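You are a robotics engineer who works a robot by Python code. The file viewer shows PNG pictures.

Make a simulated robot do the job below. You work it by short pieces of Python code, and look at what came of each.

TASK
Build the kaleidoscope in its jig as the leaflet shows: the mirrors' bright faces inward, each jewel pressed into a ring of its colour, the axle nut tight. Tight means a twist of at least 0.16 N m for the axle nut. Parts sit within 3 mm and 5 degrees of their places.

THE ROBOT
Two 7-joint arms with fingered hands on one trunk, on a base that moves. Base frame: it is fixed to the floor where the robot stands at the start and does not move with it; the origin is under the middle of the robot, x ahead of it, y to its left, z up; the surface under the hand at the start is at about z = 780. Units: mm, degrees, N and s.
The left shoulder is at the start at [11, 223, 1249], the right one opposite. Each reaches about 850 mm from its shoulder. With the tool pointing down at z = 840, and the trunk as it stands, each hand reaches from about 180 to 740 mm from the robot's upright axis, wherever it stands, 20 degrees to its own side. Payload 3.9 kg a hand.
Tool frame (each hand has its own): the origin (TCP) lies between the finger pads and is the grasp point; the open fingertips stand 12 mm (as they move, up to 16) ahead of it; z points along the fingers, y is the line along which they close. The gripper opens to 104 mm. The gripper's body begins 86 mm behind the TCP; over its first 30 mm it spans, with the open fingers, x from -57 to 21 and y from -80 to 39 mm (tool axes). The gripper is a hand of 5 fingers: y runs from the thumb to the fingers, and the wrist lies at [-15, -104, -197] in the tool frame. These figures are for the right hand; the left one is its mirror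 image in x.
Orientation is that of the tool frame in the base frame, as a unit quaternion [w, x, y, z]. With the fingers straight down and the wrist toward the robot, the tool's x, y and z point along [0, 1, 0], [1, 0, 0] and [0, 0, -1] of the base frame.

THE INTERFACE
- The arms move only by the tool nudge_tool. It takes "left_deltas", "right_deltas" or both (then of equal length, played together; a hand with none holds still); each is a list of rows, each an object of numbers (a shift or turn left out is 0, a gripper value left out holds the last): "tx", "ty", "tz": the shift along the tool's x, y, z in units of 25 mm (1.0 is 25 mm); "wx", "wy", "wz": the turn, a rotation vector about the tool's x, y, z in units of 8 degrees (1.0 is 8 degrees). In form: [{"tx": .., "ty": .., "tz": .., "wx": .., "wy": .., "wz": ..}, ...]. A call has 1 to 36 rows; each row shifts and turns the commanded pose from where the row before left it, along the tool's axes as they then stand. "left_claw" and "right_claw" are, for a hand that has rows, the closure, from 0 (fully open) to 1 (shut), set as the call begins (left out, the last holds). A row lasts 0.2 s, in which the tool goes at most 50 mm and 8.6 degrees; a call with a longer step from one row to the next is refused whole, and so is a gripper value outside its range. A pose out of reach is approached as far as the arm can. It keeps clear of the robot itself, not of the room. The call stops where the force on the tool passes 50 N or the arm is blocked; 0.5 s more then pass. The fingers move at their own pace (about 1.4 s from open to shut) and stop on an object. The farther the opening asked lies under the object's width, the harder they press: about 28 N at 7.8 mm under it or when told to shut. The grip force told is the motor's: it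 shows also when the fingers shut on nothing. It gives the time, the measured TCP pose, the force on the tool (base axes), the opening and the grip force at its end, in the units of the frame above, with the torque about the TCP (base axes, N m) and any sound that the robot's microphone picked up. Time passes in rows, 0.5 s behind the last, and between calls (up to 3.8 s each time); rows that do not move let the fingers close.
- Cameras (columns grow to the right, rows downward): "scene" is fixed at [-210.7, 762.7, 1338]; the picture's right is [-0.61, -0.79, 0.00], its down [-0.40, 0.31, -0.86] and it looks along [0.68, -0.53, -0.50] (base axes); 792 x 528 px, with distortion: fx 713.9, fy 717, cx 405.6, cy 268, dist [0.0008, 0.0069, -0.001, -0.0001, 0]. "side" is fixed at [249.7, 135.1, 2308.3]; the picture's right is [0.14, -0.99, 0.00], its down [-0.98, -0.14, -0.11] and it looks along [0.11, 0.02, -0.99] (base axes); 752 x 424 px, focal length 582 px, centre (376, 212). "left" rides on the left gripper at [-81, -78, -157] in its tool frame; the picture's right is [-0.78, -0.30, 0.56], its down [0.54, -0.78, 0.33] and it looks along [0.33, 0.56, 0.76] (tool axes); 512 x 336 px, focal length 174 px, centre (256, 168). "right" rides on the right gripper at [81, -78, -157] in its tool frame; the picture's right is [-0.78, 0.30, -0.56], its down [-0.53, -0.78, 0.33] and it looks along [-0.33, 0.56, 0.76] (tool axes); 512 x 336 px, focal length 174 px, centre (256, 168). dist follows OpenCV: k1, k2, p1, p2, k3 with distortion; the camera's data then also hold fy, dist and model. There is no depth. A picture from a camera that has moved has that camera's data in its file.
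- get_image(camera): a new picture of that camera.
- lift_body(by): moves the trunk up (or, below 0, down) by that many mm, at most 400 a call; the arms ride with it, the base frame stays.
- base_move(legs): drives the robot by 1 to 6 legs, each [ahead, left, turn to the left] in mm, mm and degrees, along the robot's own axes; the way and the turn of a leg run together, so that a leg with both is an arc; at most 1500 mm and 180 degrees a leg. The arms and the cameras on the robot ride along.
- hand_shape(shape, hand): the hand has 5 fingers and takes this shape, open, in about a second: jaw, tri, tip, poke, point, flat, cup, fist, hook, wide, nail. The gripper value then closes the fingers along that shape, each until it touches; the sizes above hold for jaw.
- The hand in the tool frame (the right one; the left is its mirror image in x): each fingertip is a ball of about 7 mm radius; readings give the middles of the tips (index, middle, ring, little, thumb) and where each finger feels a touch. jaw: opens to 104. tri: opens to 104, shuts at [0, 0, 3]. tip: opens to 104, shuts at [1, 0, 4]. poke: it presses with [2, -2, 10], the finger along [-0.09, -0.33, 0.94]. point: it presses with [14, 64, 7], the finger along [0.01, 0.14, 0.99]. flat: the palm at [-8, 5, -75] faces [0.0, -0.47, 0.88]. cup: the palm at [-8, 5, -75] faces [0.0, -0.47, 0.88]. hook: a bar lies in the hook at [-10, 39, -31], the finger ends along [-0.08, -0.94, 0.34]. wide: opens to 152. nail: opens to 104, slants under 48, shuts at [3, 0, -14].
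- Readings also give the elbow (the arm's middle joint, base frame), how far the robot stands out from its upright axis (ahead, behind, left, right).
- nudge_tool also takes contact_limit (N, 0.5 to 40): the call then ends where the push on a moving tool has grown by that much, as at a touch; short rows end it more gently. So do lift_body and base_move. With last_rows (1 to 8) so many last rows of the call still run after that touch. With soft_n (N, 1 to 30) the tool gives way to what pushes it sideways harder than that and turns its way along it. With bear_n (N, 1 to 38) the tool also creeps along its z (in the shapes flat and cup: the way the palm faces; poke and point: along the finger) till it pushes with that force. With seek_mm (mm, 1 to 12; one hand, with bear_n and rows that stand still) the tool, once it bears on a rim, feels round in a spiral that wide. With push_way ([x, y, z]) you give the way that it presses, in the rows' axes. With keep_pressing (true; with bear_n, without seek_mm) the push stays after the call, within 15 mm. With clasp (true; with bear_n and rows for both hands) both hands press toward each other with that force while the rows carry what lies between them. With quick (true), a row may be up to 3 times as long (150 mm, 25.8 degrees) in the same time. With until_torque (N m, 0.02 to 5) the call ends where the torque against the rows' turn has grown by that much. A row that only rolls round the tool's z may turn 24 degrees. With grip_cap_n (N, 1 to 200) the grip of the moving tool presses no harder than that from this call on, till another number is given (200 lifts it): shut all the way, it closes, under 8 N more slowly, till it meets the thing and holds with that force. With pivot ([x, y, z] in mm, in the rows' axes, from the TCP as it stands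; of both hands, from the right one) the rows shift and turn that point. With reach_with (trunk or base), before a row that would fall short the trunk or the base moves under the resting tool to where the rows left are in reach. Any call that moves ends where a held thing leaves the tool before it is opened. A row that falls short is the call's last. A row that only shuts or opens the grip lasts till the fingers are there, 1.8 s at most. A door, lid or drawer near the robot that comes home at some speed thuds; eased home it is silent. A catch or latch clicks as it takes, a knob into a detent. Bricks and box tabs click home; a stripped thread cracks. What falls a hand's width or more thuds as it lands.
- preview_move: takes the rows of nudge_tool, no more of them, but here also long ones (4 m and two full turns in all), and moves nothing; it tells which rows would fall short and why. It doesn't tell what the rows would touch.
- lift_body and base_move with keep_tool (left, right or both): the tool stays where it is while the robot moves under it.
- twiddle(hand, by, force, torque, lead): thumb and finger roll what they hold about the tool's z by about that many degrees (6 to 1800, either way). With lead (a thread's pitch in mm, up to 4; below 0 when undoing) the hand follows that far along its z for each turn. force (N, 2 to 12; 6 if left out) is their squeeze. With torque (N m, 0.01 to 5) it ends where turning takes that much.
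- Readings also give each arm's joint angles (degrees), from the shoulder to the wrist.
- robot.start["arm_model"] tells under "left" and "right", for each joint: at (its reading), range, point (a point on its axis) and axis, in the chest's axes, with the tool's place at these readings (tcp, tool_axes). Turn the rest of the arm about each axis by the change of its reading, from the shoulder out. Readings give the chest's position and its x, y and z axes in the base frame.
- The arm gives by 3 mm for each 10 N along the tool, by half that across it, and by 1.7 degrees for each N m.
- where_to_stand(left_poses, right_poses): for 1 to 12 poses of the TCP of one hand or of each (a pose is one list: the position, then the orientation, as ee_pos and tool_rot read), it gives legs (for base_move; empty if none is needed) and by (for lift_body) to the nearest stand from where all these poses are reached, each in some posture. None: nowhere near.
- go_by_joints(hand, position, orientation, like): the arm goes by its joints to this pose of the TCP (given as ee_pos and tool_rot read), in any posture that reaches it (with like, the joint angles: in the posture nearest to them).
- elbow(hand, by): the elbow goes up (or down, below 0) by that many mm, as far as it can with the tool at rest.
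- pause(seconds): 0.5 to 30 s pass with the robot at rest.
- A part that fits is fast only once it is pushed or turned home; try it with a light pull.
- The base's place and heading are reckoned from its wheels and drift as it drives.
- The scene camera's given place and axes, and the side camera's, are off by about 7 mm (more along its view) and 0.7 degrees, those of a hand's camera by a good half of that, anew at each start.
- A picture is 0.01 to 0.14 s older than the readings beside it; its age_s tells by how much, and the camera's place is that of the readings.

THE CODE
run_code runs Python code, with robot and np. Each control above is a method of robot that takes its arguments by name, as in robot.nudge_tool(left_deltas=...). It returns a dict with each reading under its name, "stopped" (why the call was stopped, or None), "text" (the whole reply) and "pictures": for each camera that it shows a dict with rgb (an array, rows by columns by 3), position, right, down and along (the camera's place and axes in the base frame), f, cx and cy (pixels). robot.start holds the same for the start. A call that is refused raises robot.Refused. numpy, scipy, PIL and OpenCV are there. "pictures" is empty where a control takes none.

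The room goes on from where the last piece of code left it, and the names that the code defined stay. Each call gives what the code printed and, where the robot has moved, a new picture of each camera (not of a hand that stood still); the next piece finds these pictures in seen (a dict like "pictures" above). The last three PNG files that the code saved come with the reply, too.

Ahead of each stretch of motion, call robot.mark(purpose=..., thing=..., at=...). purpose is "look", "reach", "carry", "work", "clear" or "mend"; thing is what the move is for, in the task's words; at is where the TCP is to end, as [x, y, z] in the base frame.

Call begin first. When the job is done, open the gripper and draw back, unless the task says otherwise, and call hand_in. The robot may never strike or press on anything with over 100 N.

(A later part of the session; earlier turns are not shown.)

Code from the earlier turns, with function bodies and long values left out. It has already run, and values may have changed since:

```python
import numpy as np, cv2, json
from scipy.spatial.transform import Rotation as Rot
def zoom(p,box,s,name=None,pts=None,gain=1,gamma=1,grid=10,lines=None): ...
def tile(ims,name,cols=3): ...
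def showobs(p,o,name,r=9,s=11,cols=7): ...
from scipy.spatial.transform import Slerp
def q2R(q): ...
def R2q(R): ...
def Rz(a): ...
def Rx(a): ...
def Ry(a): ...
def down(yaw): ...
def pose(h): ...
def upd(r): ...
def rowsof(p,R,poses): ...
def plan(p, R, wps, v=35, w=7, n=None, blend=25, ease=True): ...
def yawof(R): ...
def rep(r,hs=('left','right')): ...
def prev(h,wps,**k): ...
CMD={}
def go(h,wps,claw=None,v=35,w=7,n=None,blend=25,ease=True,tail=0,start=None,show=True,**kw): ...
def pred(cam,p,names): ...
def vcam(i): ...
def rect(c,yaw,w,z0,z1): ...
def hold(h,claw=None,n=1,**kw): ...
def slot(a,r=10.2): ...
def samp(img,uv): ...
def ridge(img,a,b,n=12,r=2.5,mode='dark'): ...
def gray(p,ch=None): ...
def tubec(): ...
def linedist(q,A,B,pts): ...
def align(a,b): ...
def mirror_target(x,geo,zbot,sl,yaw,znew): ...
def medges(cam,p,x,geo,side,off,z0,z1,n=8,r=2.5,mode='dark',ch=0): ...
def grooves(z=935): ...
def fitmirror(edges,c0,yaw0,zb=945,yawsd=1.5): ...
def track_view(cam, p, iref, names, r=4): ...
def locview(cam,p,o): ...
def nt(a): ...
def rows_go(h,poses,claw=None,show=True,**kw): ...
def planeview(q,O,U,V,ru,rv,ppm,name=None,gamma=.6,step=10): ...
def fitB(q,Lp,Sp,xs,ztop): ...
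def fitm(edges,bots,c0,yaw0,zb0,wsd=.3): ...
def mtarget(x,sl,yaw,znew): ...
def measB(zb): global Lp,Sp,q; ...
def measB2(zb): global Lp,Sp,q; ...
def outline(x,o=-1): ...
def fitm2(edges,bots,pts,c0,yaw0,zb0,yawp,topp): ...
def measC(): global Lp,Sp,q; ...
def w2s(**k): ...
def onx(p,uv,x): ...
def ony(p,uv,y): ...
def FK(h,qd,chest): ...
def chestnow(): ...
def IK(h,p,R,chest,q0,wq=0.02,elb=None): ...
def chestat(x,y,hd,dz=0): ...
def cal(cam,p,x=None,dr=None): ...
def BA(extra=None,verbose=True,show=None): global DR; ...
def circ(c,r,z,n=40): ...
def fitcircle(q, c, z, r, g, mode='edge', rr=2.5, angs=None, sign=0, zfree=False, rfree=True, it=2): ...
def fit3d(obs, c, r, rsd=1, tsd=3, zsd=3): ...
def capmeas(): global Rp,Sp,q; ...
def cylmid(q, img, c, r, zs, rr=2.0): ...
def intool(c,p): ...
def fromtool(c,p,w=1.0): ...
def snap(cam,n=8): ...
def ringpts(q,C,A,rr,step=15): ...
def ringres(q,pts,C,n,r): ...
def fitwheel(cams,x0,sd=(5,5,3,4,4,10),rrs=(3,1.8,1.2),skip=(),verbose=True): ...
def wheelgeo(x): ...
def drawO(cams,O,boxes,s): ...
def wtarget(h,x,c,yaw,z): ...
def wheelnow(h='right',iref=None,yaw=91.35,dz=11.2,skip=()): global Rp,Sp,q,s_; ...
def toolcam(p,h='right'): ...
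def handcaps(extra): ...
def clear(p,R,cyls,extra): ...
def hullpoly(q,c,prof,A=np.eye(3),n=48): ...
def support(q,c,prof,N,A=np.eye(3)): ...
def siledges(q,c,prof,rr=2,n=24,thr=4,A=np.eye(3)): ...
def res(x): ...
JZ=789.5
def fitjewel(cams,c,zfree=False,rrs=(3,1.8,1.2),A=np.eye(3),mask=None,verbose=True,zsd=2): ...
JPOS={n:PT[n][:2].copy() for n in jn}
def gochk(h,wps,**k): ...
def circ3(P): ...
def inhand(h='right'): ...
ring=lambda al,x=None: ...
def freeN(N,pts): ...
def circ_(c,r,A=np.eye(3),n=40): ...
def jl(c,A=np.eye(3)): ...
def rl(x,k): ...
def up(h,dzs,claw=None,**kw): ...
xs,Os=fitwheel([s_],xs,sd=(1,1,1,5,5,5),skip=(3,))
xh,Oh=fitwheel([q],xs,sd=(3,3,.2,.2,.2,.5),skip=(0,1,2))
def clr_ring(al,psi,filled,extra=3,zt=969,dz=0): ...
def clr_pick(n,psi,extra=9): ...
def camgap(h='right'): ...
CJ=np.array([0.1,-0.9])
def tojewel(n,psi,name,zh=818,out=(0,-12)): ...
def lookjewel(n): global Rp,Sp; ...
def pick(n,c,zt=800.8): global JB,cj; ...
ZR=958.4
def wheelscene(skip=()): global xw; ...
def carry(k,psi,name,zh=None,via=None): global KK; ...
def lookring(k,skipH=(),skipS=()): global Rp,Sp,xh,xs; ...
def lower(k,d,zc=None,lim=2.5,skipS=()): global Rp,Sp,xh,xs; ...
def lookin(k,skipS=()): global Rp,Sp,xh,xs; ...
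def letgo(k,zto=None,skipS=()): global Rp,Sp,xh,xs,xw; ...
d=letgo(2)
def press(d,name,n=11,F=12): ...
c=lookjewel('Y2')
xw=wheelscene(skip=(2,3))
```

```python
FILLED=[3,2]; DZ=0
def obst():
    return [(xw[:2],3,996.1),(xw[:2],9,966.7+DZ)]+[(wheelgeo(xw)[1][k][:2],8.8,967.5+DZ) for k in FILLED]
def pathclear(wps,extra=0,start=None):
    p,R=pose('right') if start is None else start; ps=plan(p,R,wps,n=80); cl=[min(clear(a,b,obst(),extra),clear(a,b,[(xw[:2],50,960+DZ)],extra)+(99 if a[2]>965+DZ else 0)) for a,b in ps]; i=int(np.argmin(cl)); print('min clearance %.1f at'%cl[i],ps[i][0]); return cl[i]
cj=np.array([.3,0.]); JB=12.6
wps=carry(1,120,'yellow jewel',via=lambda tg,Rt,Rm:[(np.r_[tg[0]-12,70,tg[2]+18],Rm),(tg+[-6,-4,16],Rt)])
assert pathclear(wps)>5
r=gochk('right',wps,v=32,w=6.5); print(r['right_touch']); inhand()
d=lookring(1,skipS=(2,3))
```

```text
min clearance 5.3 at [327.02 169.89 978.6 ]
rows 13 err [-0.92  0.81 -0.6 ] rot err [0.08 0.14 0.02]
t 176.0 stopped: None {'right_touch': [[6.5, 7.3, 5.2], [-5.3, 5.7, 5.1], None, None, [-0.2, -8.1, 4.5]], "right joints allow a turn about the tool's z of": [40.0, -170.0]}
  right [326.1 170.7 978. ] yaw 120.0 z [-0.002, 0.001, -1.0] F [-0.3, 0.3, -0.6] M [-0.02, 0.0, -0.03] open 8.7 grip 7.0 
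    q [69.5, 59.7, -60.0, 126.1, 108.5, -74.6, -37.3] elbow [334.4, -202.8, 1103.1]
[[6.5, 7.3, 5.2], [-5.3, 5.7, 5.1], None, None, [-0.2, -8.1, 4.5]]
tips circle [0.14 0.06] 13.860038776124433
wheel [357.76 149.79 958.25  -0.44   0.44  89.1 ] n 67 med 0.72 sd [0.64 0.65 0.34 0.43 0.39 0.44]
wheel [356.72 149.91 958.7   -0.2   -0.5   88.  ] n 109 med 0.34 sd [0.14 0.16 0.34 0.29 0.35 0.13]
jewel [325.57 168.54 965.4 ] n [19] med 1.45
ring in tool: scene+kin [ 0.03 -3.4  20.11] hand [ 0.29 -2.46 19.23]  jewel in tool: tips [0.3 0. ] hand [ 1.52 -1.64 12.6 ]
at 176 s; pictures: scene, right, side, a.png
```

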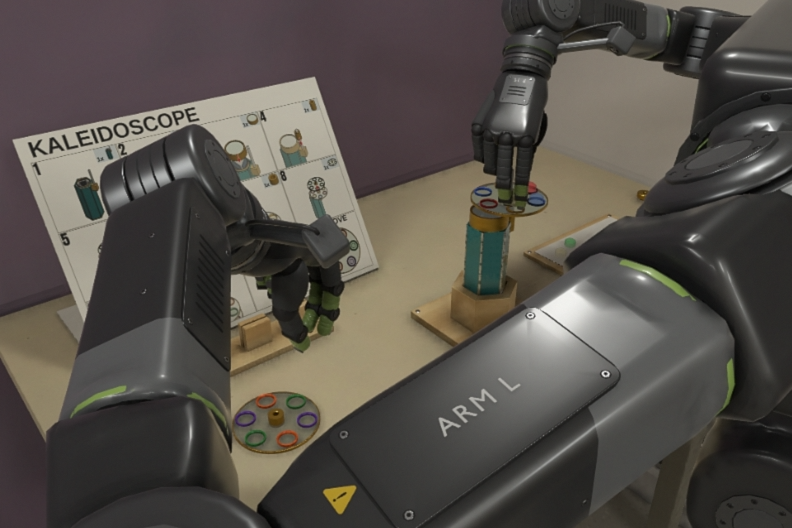

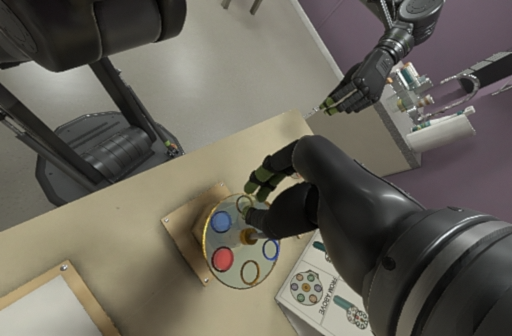

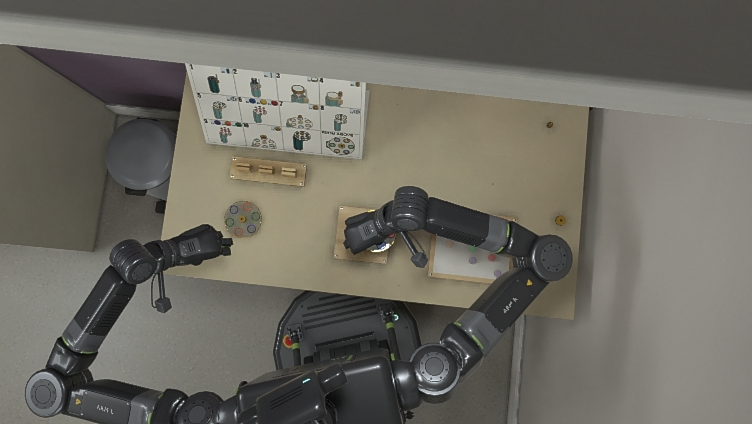

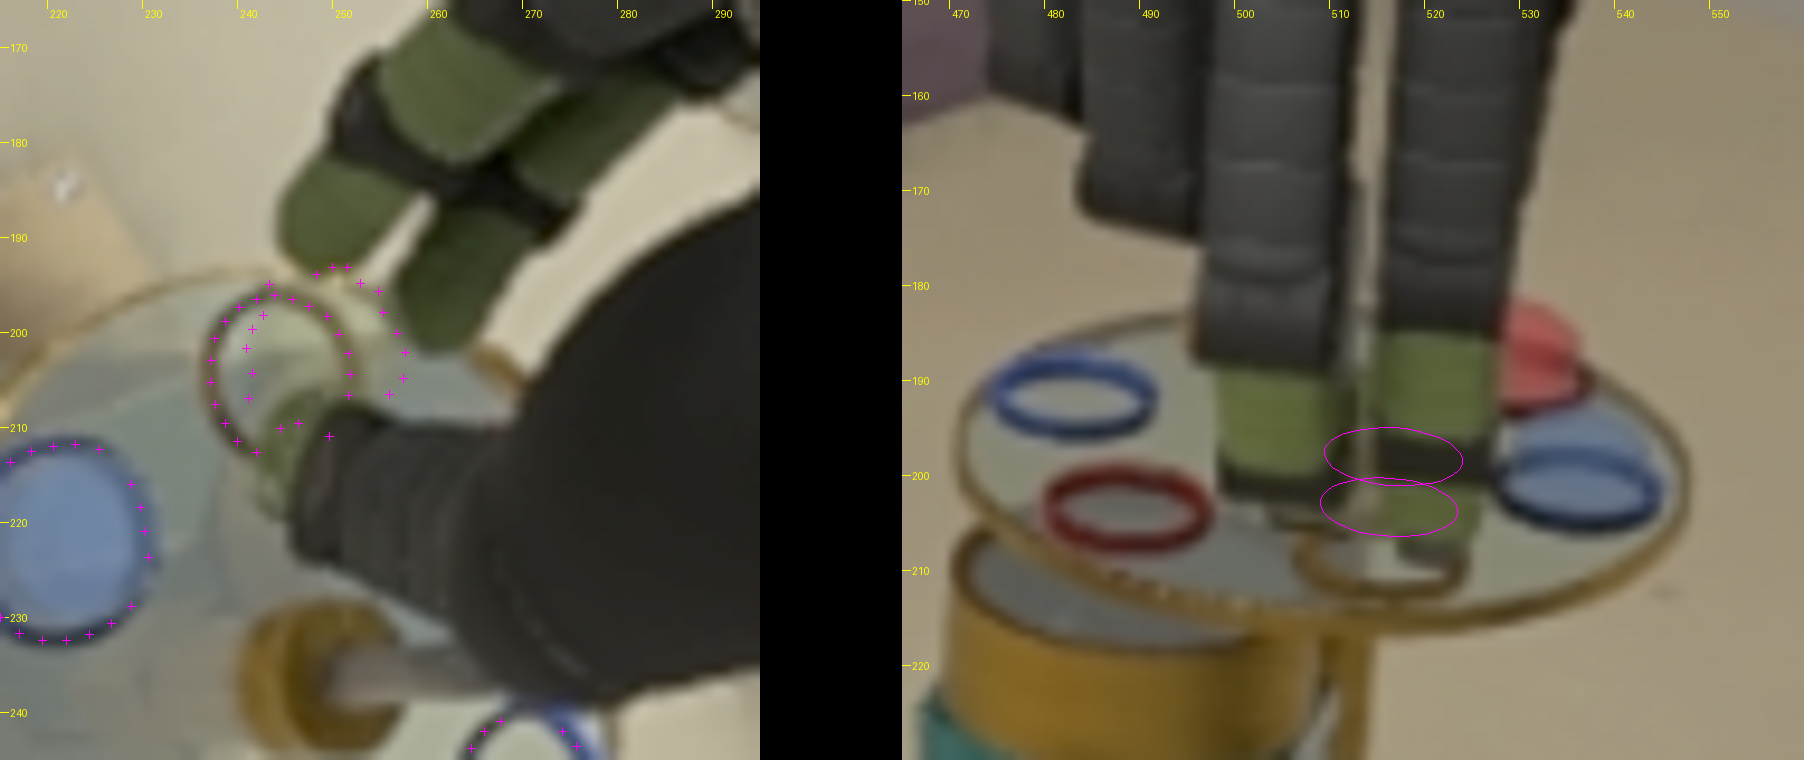

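```python
def comp(d):
    p,R=pose('right'); e=p-CMD['right'][0]; o=np.array(d)+.7*(R.T@e)[:2]; print('shift',o); return o
lower(1,comp([0,-1.8]),skipS=(2,3))
```

```text
shift [ 0.27 -0.99]
177.9 stopped in row 6 (right hand): the force on the tool changed by as much as was asked; the commanded pose now lies on the row's line, as far along as the tool got [325.2 168.6 969. ] want [326.36 169.71] F [0.1, 0.6, 1.1] [[5.8, 7.1, 4.6], [-5.4, 5.9, 5.1], None, None, [-0.4, -9.3, 5.1]] None
wheel [356.35 150.49 960.38  -4.05   1.74  90.36] n 55 med 0.34 sd [0.91 0.93 0.65 0.44 0.43 0.34]
wheel [356.14 149.6  959.1   -4.39  -0.58  89.4 ] n 102 med 0.32 sd [0.17 0.17 0.37 0.33 0.36 0.14]
ring in tool: scene+kin [-0.3  -1.19 11.28] hand [-0.2  -1.51 12.02] jewel [0.3 0. ] 12.6
at 178 s; pictures: scene, right, side, a.png
```

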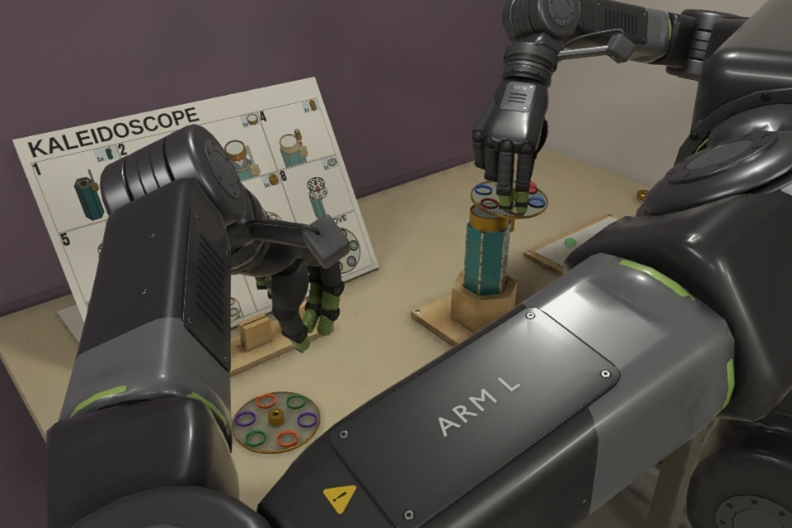

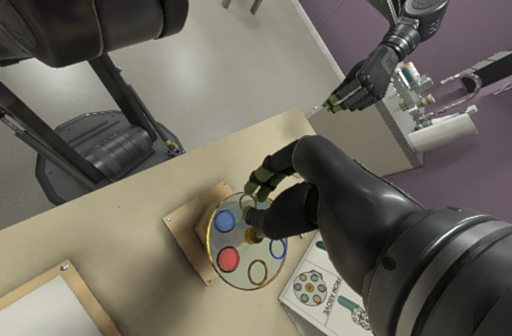

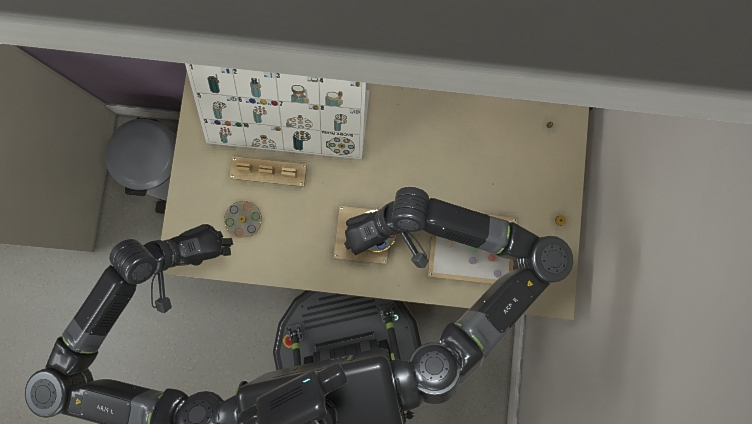

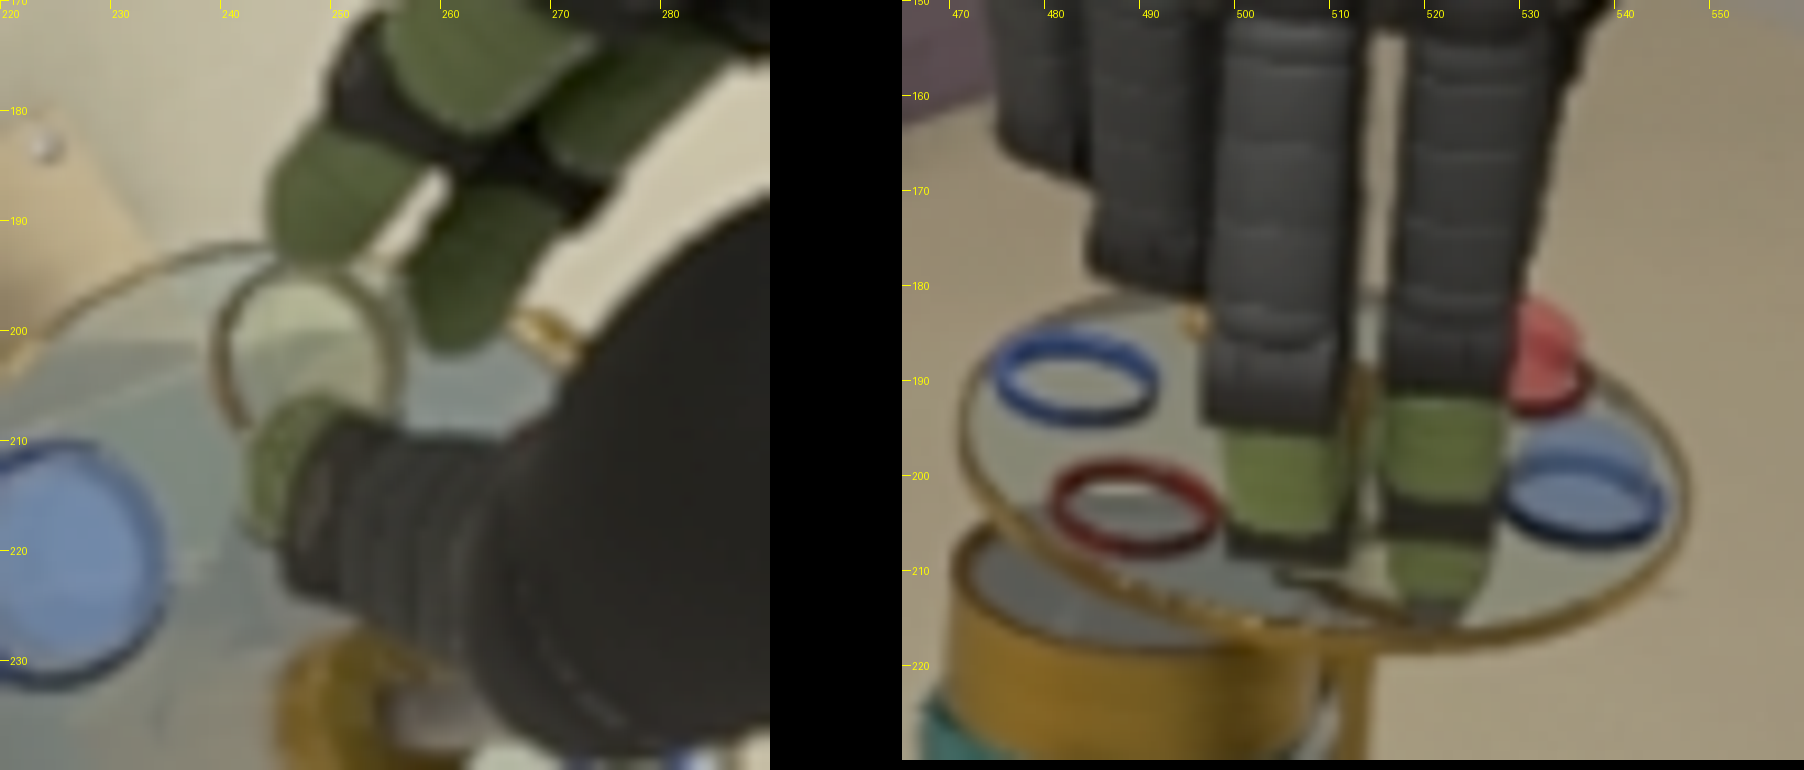

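```python
xs[5]=xh[5]
d=letgo(1,skipS=(2,3,5))
```

```text
t 179.7 None [325.9 168.9 983.1] F [-0.3, 0.2, 0.1] open 13.0 touch None heard None
wheel [356.92 150.46 958.44   0.35  -0.06  90.21] n 29 med 0.56 sd [0.66 0.63 0.28 0.8  0.62 0.59]
wheel [357.17 150.33 958.8    0.15  -0.57  89.67] n 107 med 0.33 sd [0.16 0.17 0.37 0.28 0.38 0.13]
ring in tool: scene+kin [-0.07 -1.3  24.45] hand [-0.51 -1.36 24.04]
at 180 s; pictures: scene, right, side, a.png
```

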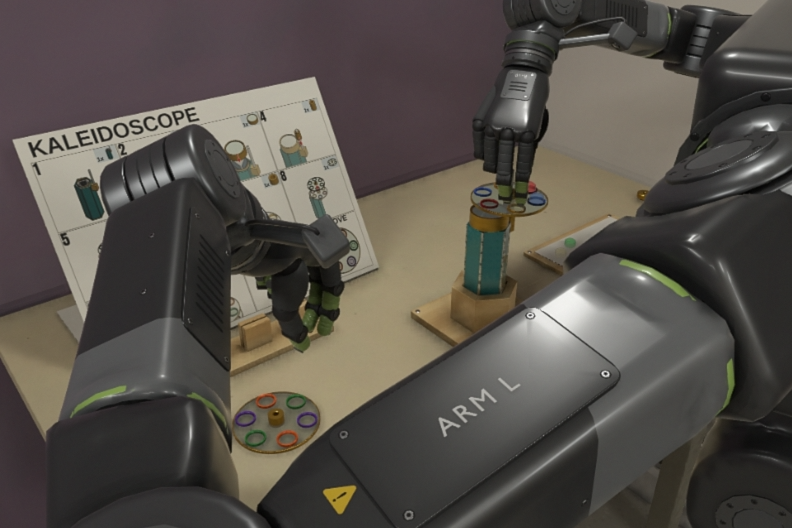

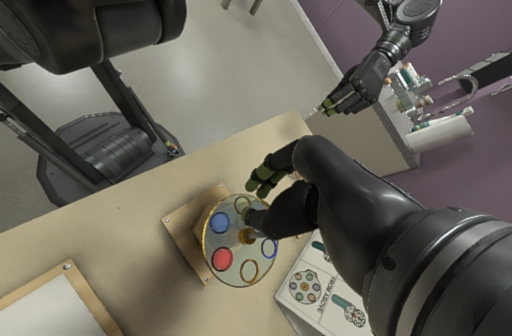

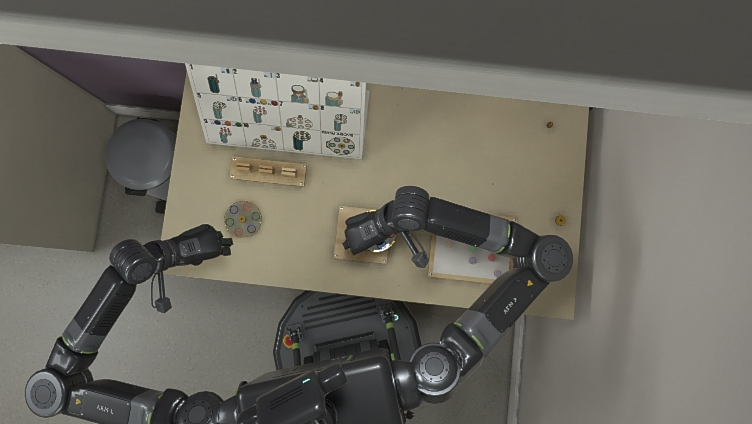

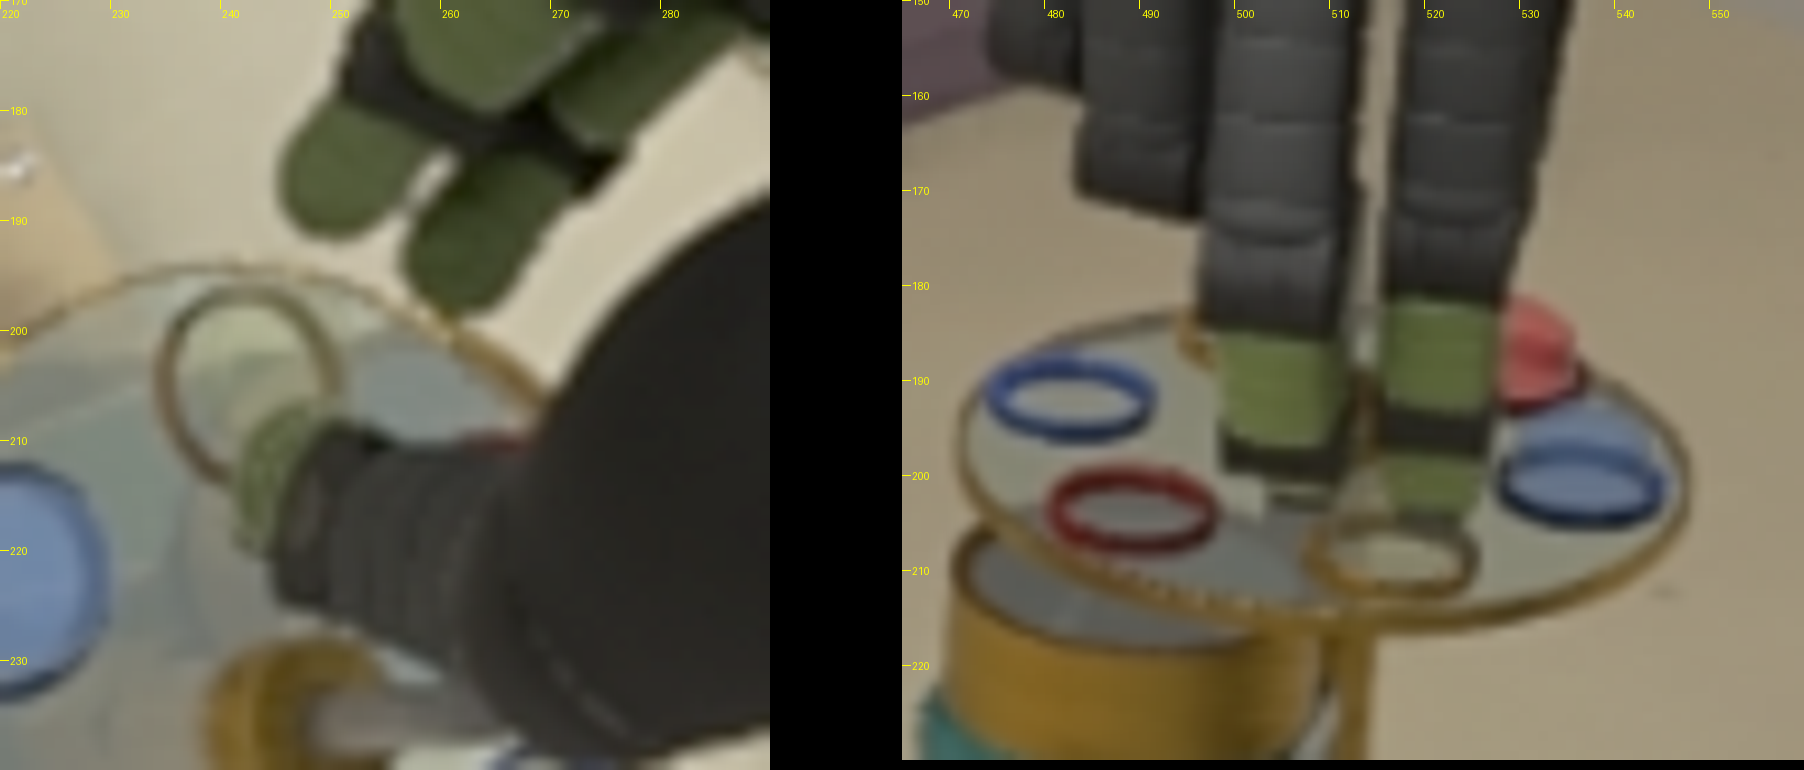

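```python
r=press(d+[0,.6],'yellow jewel')
```

```text
182.2 None [326.3 168.6 974.9] F [1.1, -0.9, 11.2] [None, None, None, None, [0.7, -2.7, 8.4]] [[8.7, 3.7, 4.3], [-9.3, 4.1, 2.3], [-24.6, -6.1, -61.6], [-35.6, -7.0, -66.0], [-0.3, -4.2, 2.3]] HEARD snap
at 182 s; pictures: scene, right, side, a.png
```

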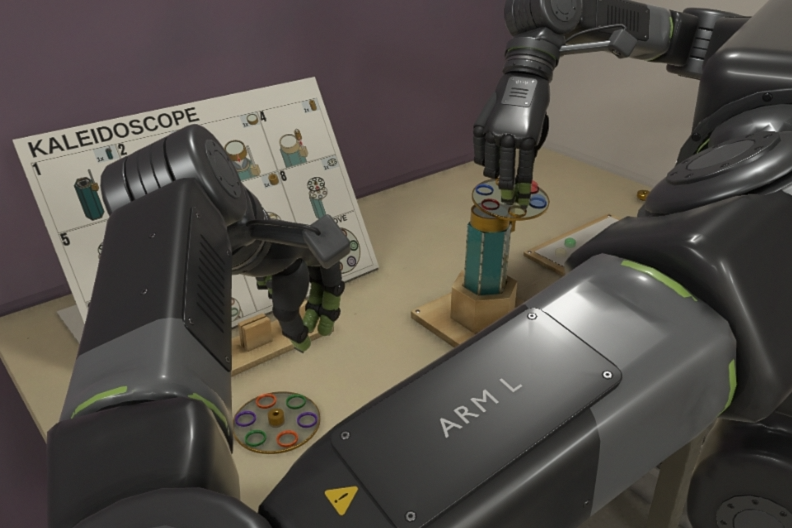

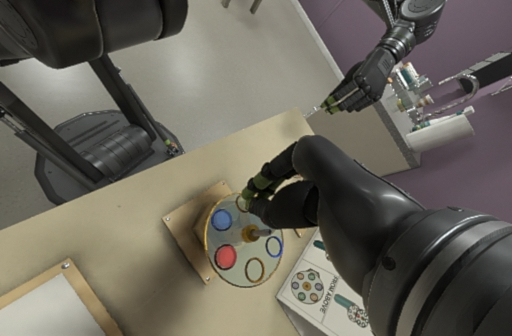

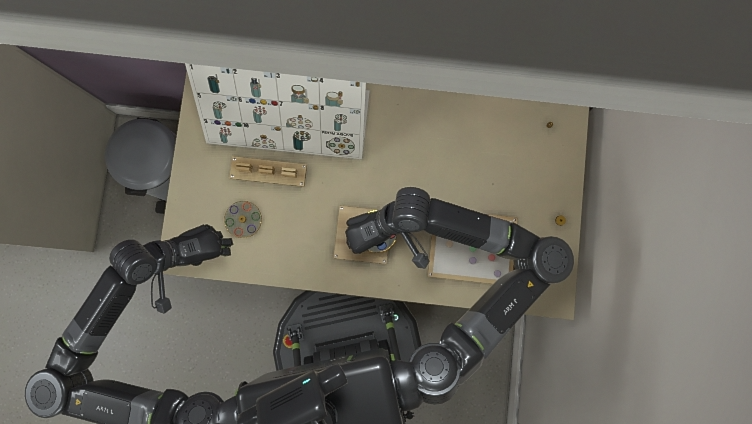

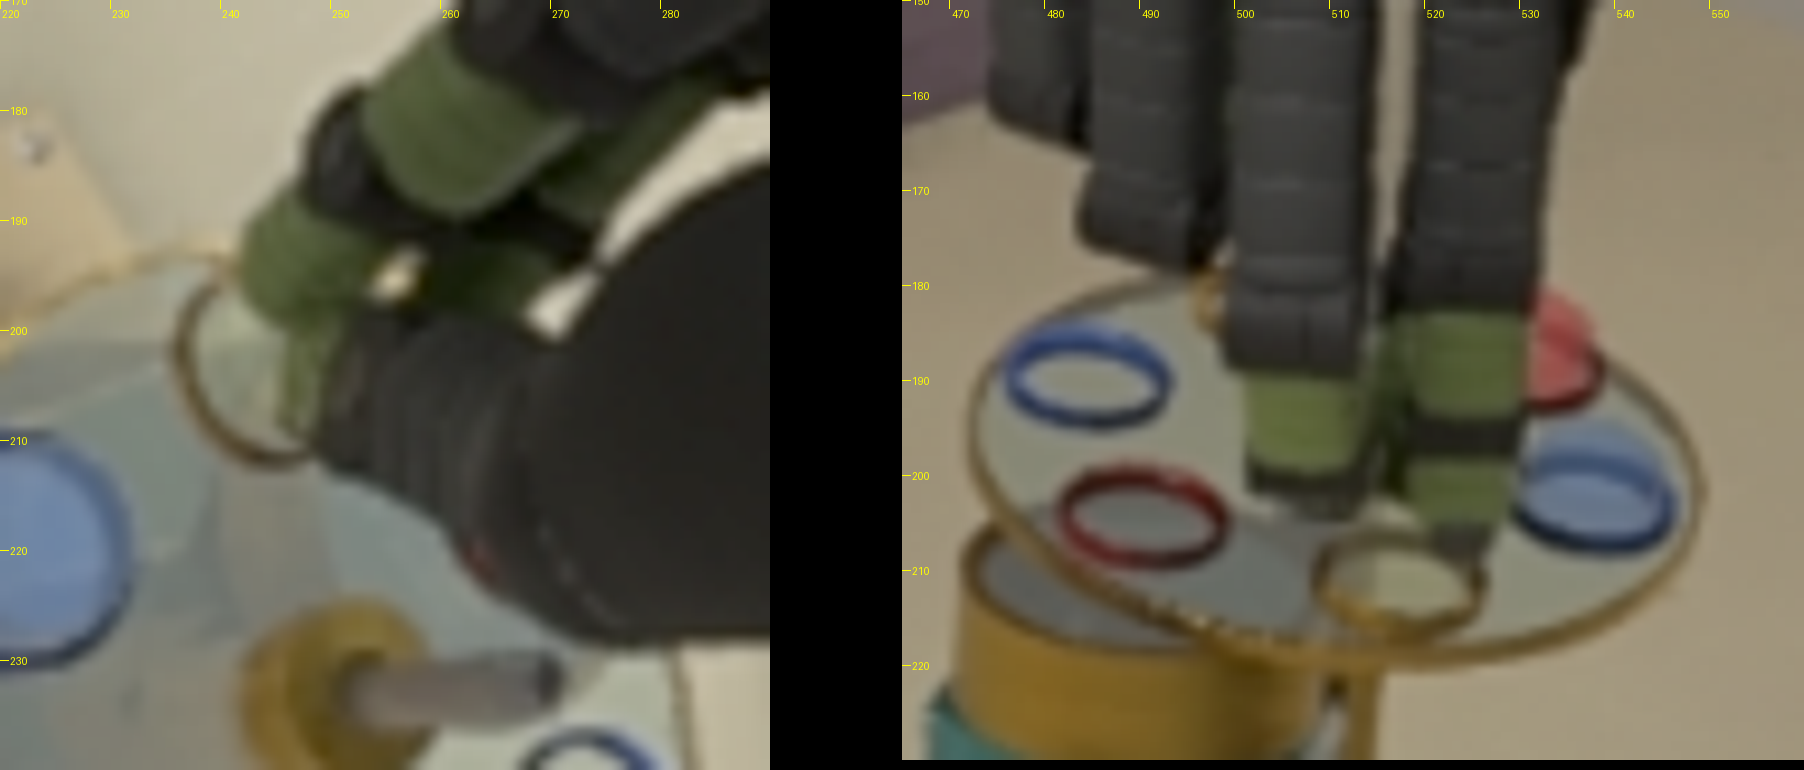

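```python
xw[5]=89.7
def tojewel(n,psi,name,zh=821,off=(0,0),rise=26,mid=None):
    p,R=pose('right'); Rg=down(psi); tg=np.r_[JPOS[n],0]-Rg@np.r_[CJ,0]; tg[2]=zh
    robot.mark(purpose='reach',thing=name,at=[tg[0],tg[1],801])
    Rm=Slerp([0,1],Rot.from_matrix([R,Rg]))(.35).as_matrix(); zt=p[2]+rise
    return [(np.r_[p[:2]+off,zt],R),(np.r_[(p[0]+off[0])*.8+tg[0]*.2 if mid is None else mid,35,zt+2],Rm),(tg+[0,6,45],Rg),(tg,Rg)]
print([ (ps,round(float(clr_pick('R2',ps,5.5)),1)) for ps in range(90,165,10)])
wps=tojewel('R2',103,'red jewel',off=(-10,0),rise=28)
pathclear(wps,extra=5.5)
```

```text
[(90, 7.1), (100, 8.3), (110, 5.4), (120, 3.5), (130, 3.7), (140, 5.9), (150, 9.7), (160, 8.5)]
min clearance 5.3 at [325.64 168.6  976.76]
at 182 s; pictures: none, as the robot has not moved
```

```python
FILLED=[3,2,1]
r=gochk('right',wps,claw=.81,v=34,w=6.5)
c=lookjewel('R2'); xw=wheelscene(skip=(1,2,3))
```

```text
rows 15 err [-1.06 -1.6  -4.2 ] rot err [0.09 0.24 0.1 ]
t 186.2 stopped: None {"right joints allow a turn about the tool's z of": [100.0, -120.0]}
  right [ 340.3 -156.3  816.8] yaw 103.1 z [-0.004, 0.002, -1.0] F [-0.2, 0.3, 0.8] M [-0.03, -0.01, 0.01] open 20.2 grip 0.0 
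    q [52.6, 103.7, -88.0, 104.5, 135.8, -56.3, -109.9] elbow [151.9, -317.8, 1201.0]
jewel [ 341.79 -156.97  789.5 ] n [21] med 0.42
map [ 341.46 -155.6 ] in tool [-1.4  -1.05 27.29] map in tool [-1.39  0.35 27.3 ]
wheel [355.48 151.1  958.13  -0.72  -1.    89.54] n 61 med 0.35 sd [0.38 0.36 0.19 0.35 0.33 0.34]
at 186 s; pictures: scene, right, side, a.png
```

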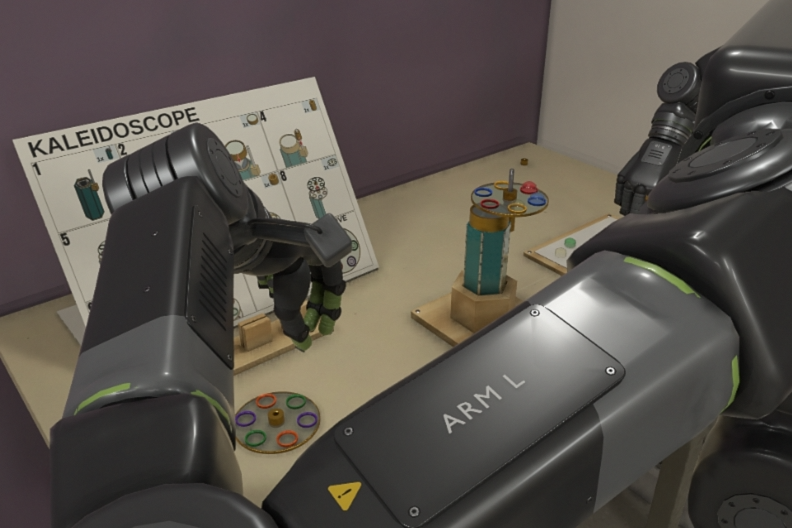

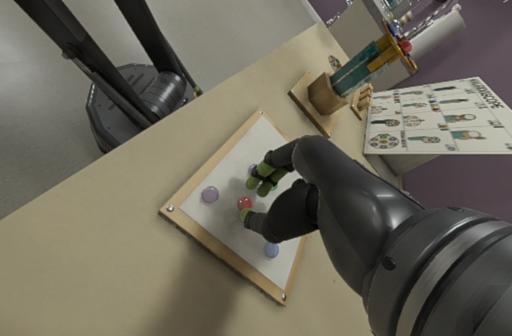

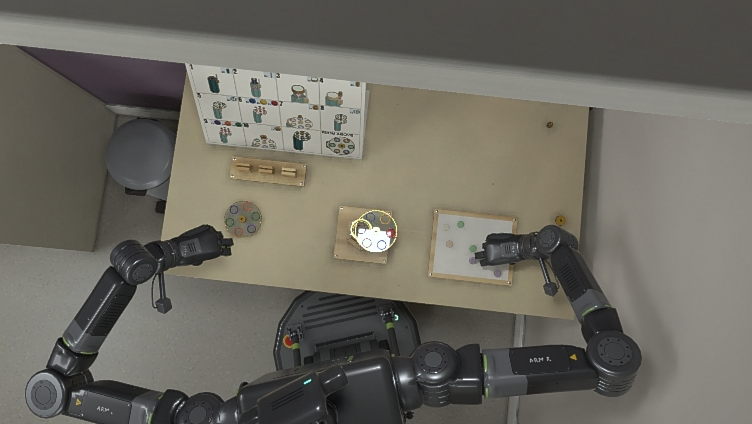

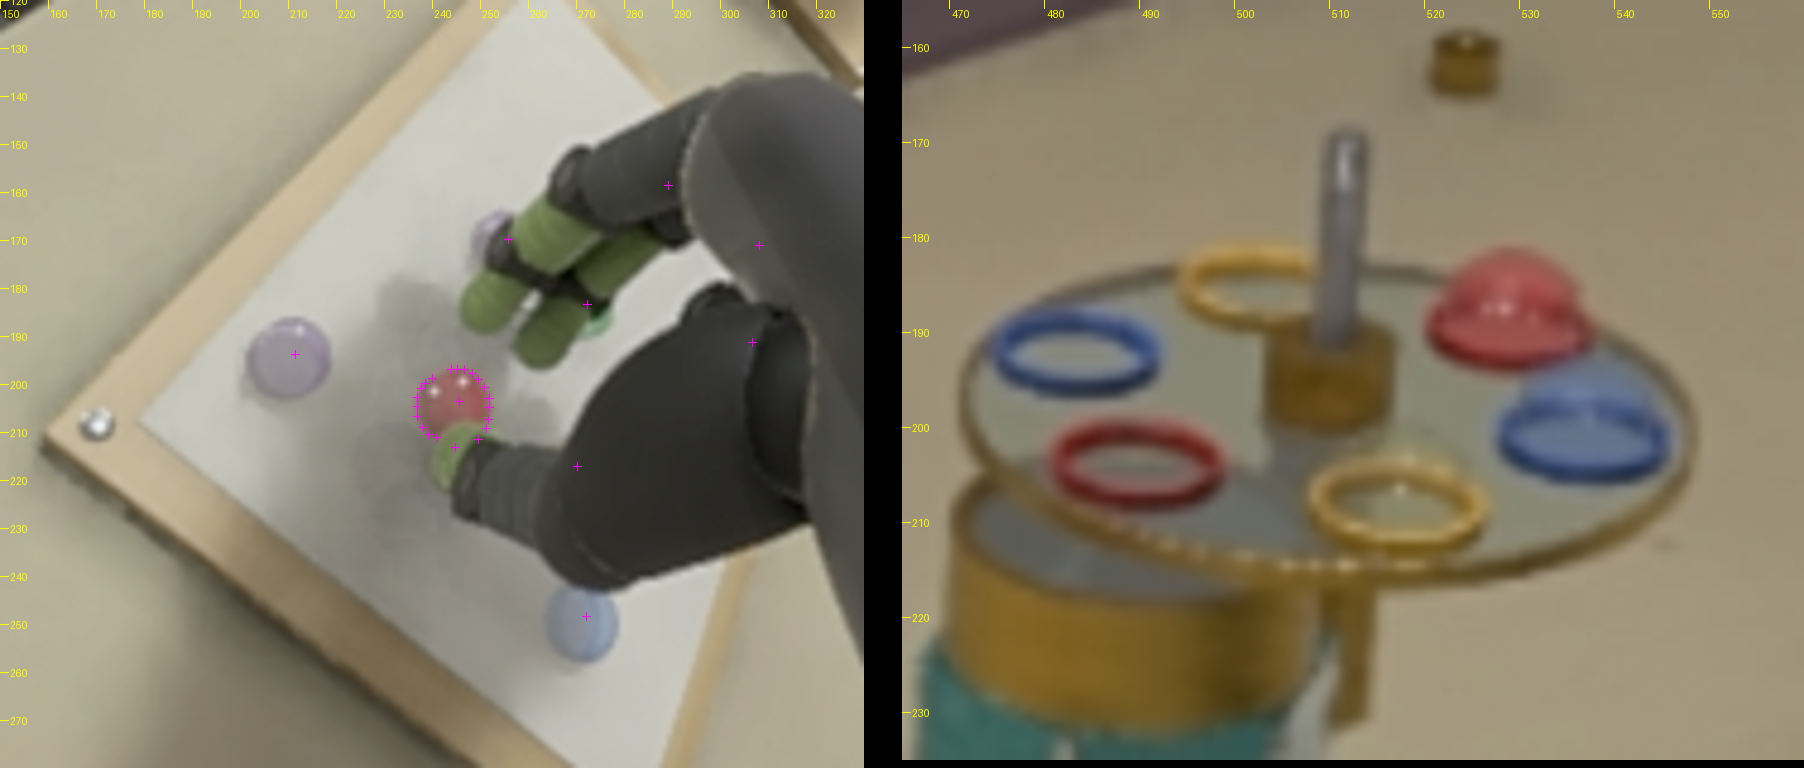

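```python
def pickc(n,c):
    e=pose('right')[0]-CMD['right'][0]; c=np.array(c); c[:2]+=.5*e[:2]; return pick(n,c)
r=pickc('R2',c)
```

```text
187.4 None [ 343.1 -156.7  800.8] want [ 341.15 -156.87] F [-0.5, 0.3, 0.7]
t 188.4 stopped: None {'left_mean force': [0.08, 0.1, 0.04], 'right_mean force': [-0.33, 0.07, 0.68], 'right_touch': [[6.0, 8.4, 3.4], [-6.2, 8.7, 4.5], None, None, [0.3, -7.3, 4.3]], "right joints allow a turn about the tool's z of": [100.0, -120.0]}
  right [ 343.  -156.7  801. ] yaw 103.0 z [0.002, -0.004, -1.0] F [0.6, -0.6, -0.5] M [0.04, 0.01, 0.0] open 11.9 grip 5.3 
    q [52.0, 102.0, -89.5, 103.1, 136.0, -54.2, -111.6] elbow [156.2, -317.9, 1196.3]
  tips [[7.8, 13.2, 4.1], [-9.0, 12.5, 4.1], [-24.5, -7.1, -57.2], [-35.3, -8.2, -62.0], [-0.1, -12.9, 2.5]]
tips circle [-0.12  1.35] 14.251939354094509
JB 11.5
jewel [ 342.83 -156.93  789.5 ] n [16] med 0.48
in tool [ 0.23 -0.14 11.5 ]
at 188 s; pictures: scene, right, side, a.png
```

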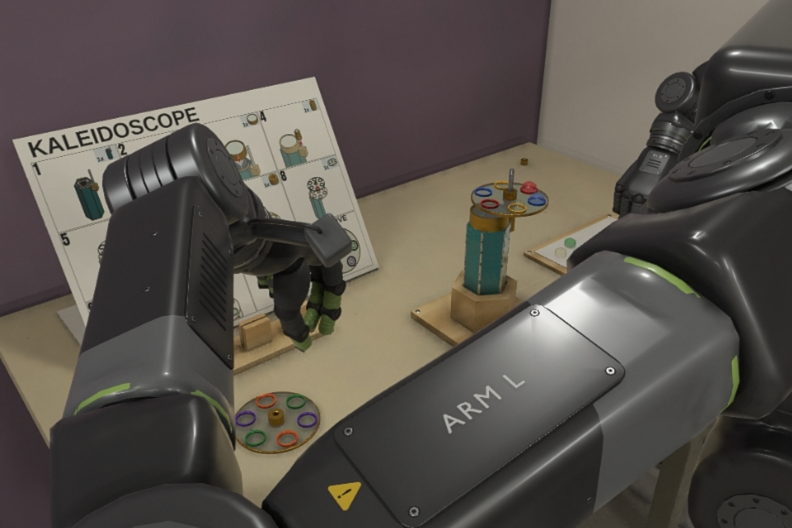

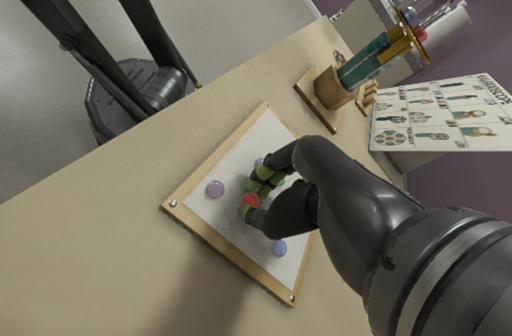

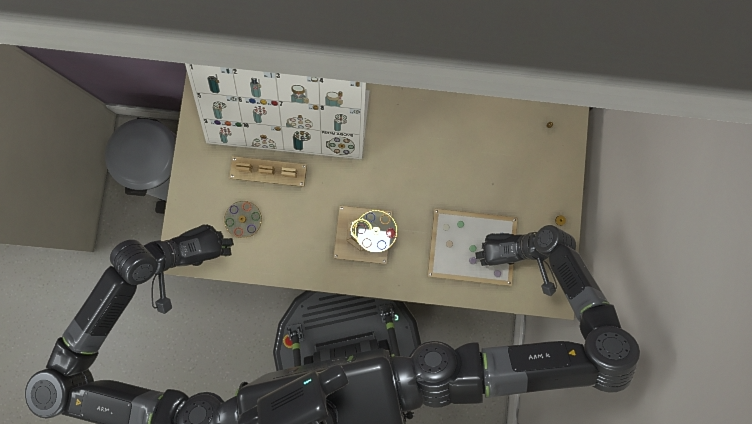

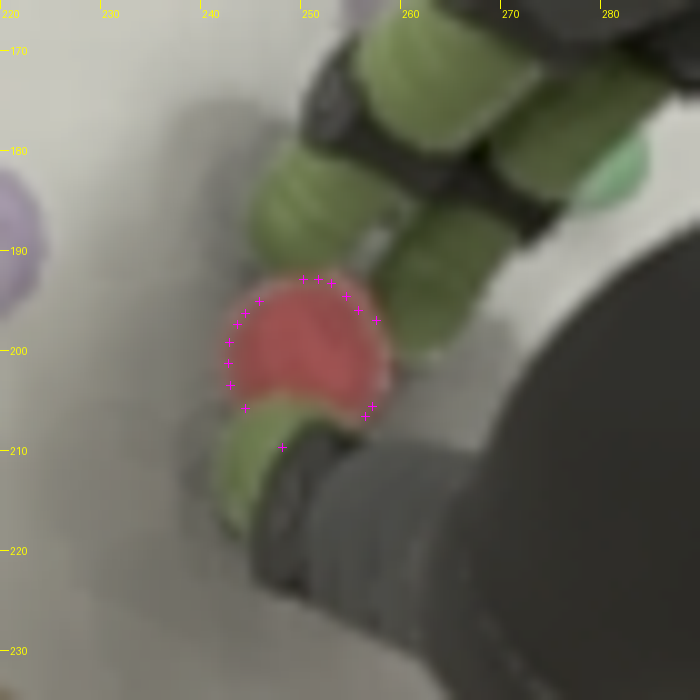

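```python
cj=np.array([0,.8]); JB=12.0; xw[:2]=[356.4,150.7]; xw[2:5]=[ZR,0,0]
wps=carry(0,130,'red jewel',via=lambda tg,Rt,Rm:[(np.r_[tg[0]-2,85,1022],Rm),(np.r_[tg[:2]+[0,3],1022],Rt)])
assert pathclear(wps)>5
r=gochk('right',wps,v=34,w=6.5,blend=20); print(r['right_touch'],camgap()); inhand()
d=lookring(0,skipS=(2,3))
```

```text
min clearance 10.5 at [357.19 185.09 978.  ]
rows 17 err [-0.89  1.31  0.3 ] rot err [-0.11 -0.04 -0.01]
t 193.0 stopped: None {'right_touch': [[5.8, 8.1, 3.8], [-6.6, 7.6, 4.5], None, None, [1.0, -8.2, 4.5]], "right joints allow a turn about the tool's z of": [80.0, -150.0]}
  right [356.3 186.4 978.3] yaw 130.0 z [0.001, -0.002, -1.0] F [0.8, 0.5, 1.1] M [-0.04, 0.02, 0.02] open 11.4 grip 7.7 
    q [70.9, 52.1, -59.1, 115.6, 111.4, -83.1, -48.5] elbow [359.4, -162.0, 1088.0]
[[5.8, 8.1, 3.8], [-6.6, 7.6, 4.5], None, None, [1.0, -8.2, 4.5]] 78.75821331835374
tips circle [0.87 1.24] 14.169476129495193
wheel [355.21 153.05 958.23   0.5   -2.95  92.9 ] n 48 med 0.61 sd [0.83 0.79 0.47 0.37 0.29 0.53]
wheel [356.85 150.17 958.44   0.38  -0.79  90.21] n 119 med 0.65 sd [0.08 0.12 0.28 0.32 0.41 0.15]
jewel [356.35 186.   966.3 ] n [19] med 0.66
ring in tool: scene+kin [ 1.17  3.06 18.25] hand [ 0.45 -1.19 19.38]  jewel in tool: tips [0.  0.8] hand [ 0.21 -0.32 12.  ]
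at 193 s; pictures: scene, right, side, a.png
```

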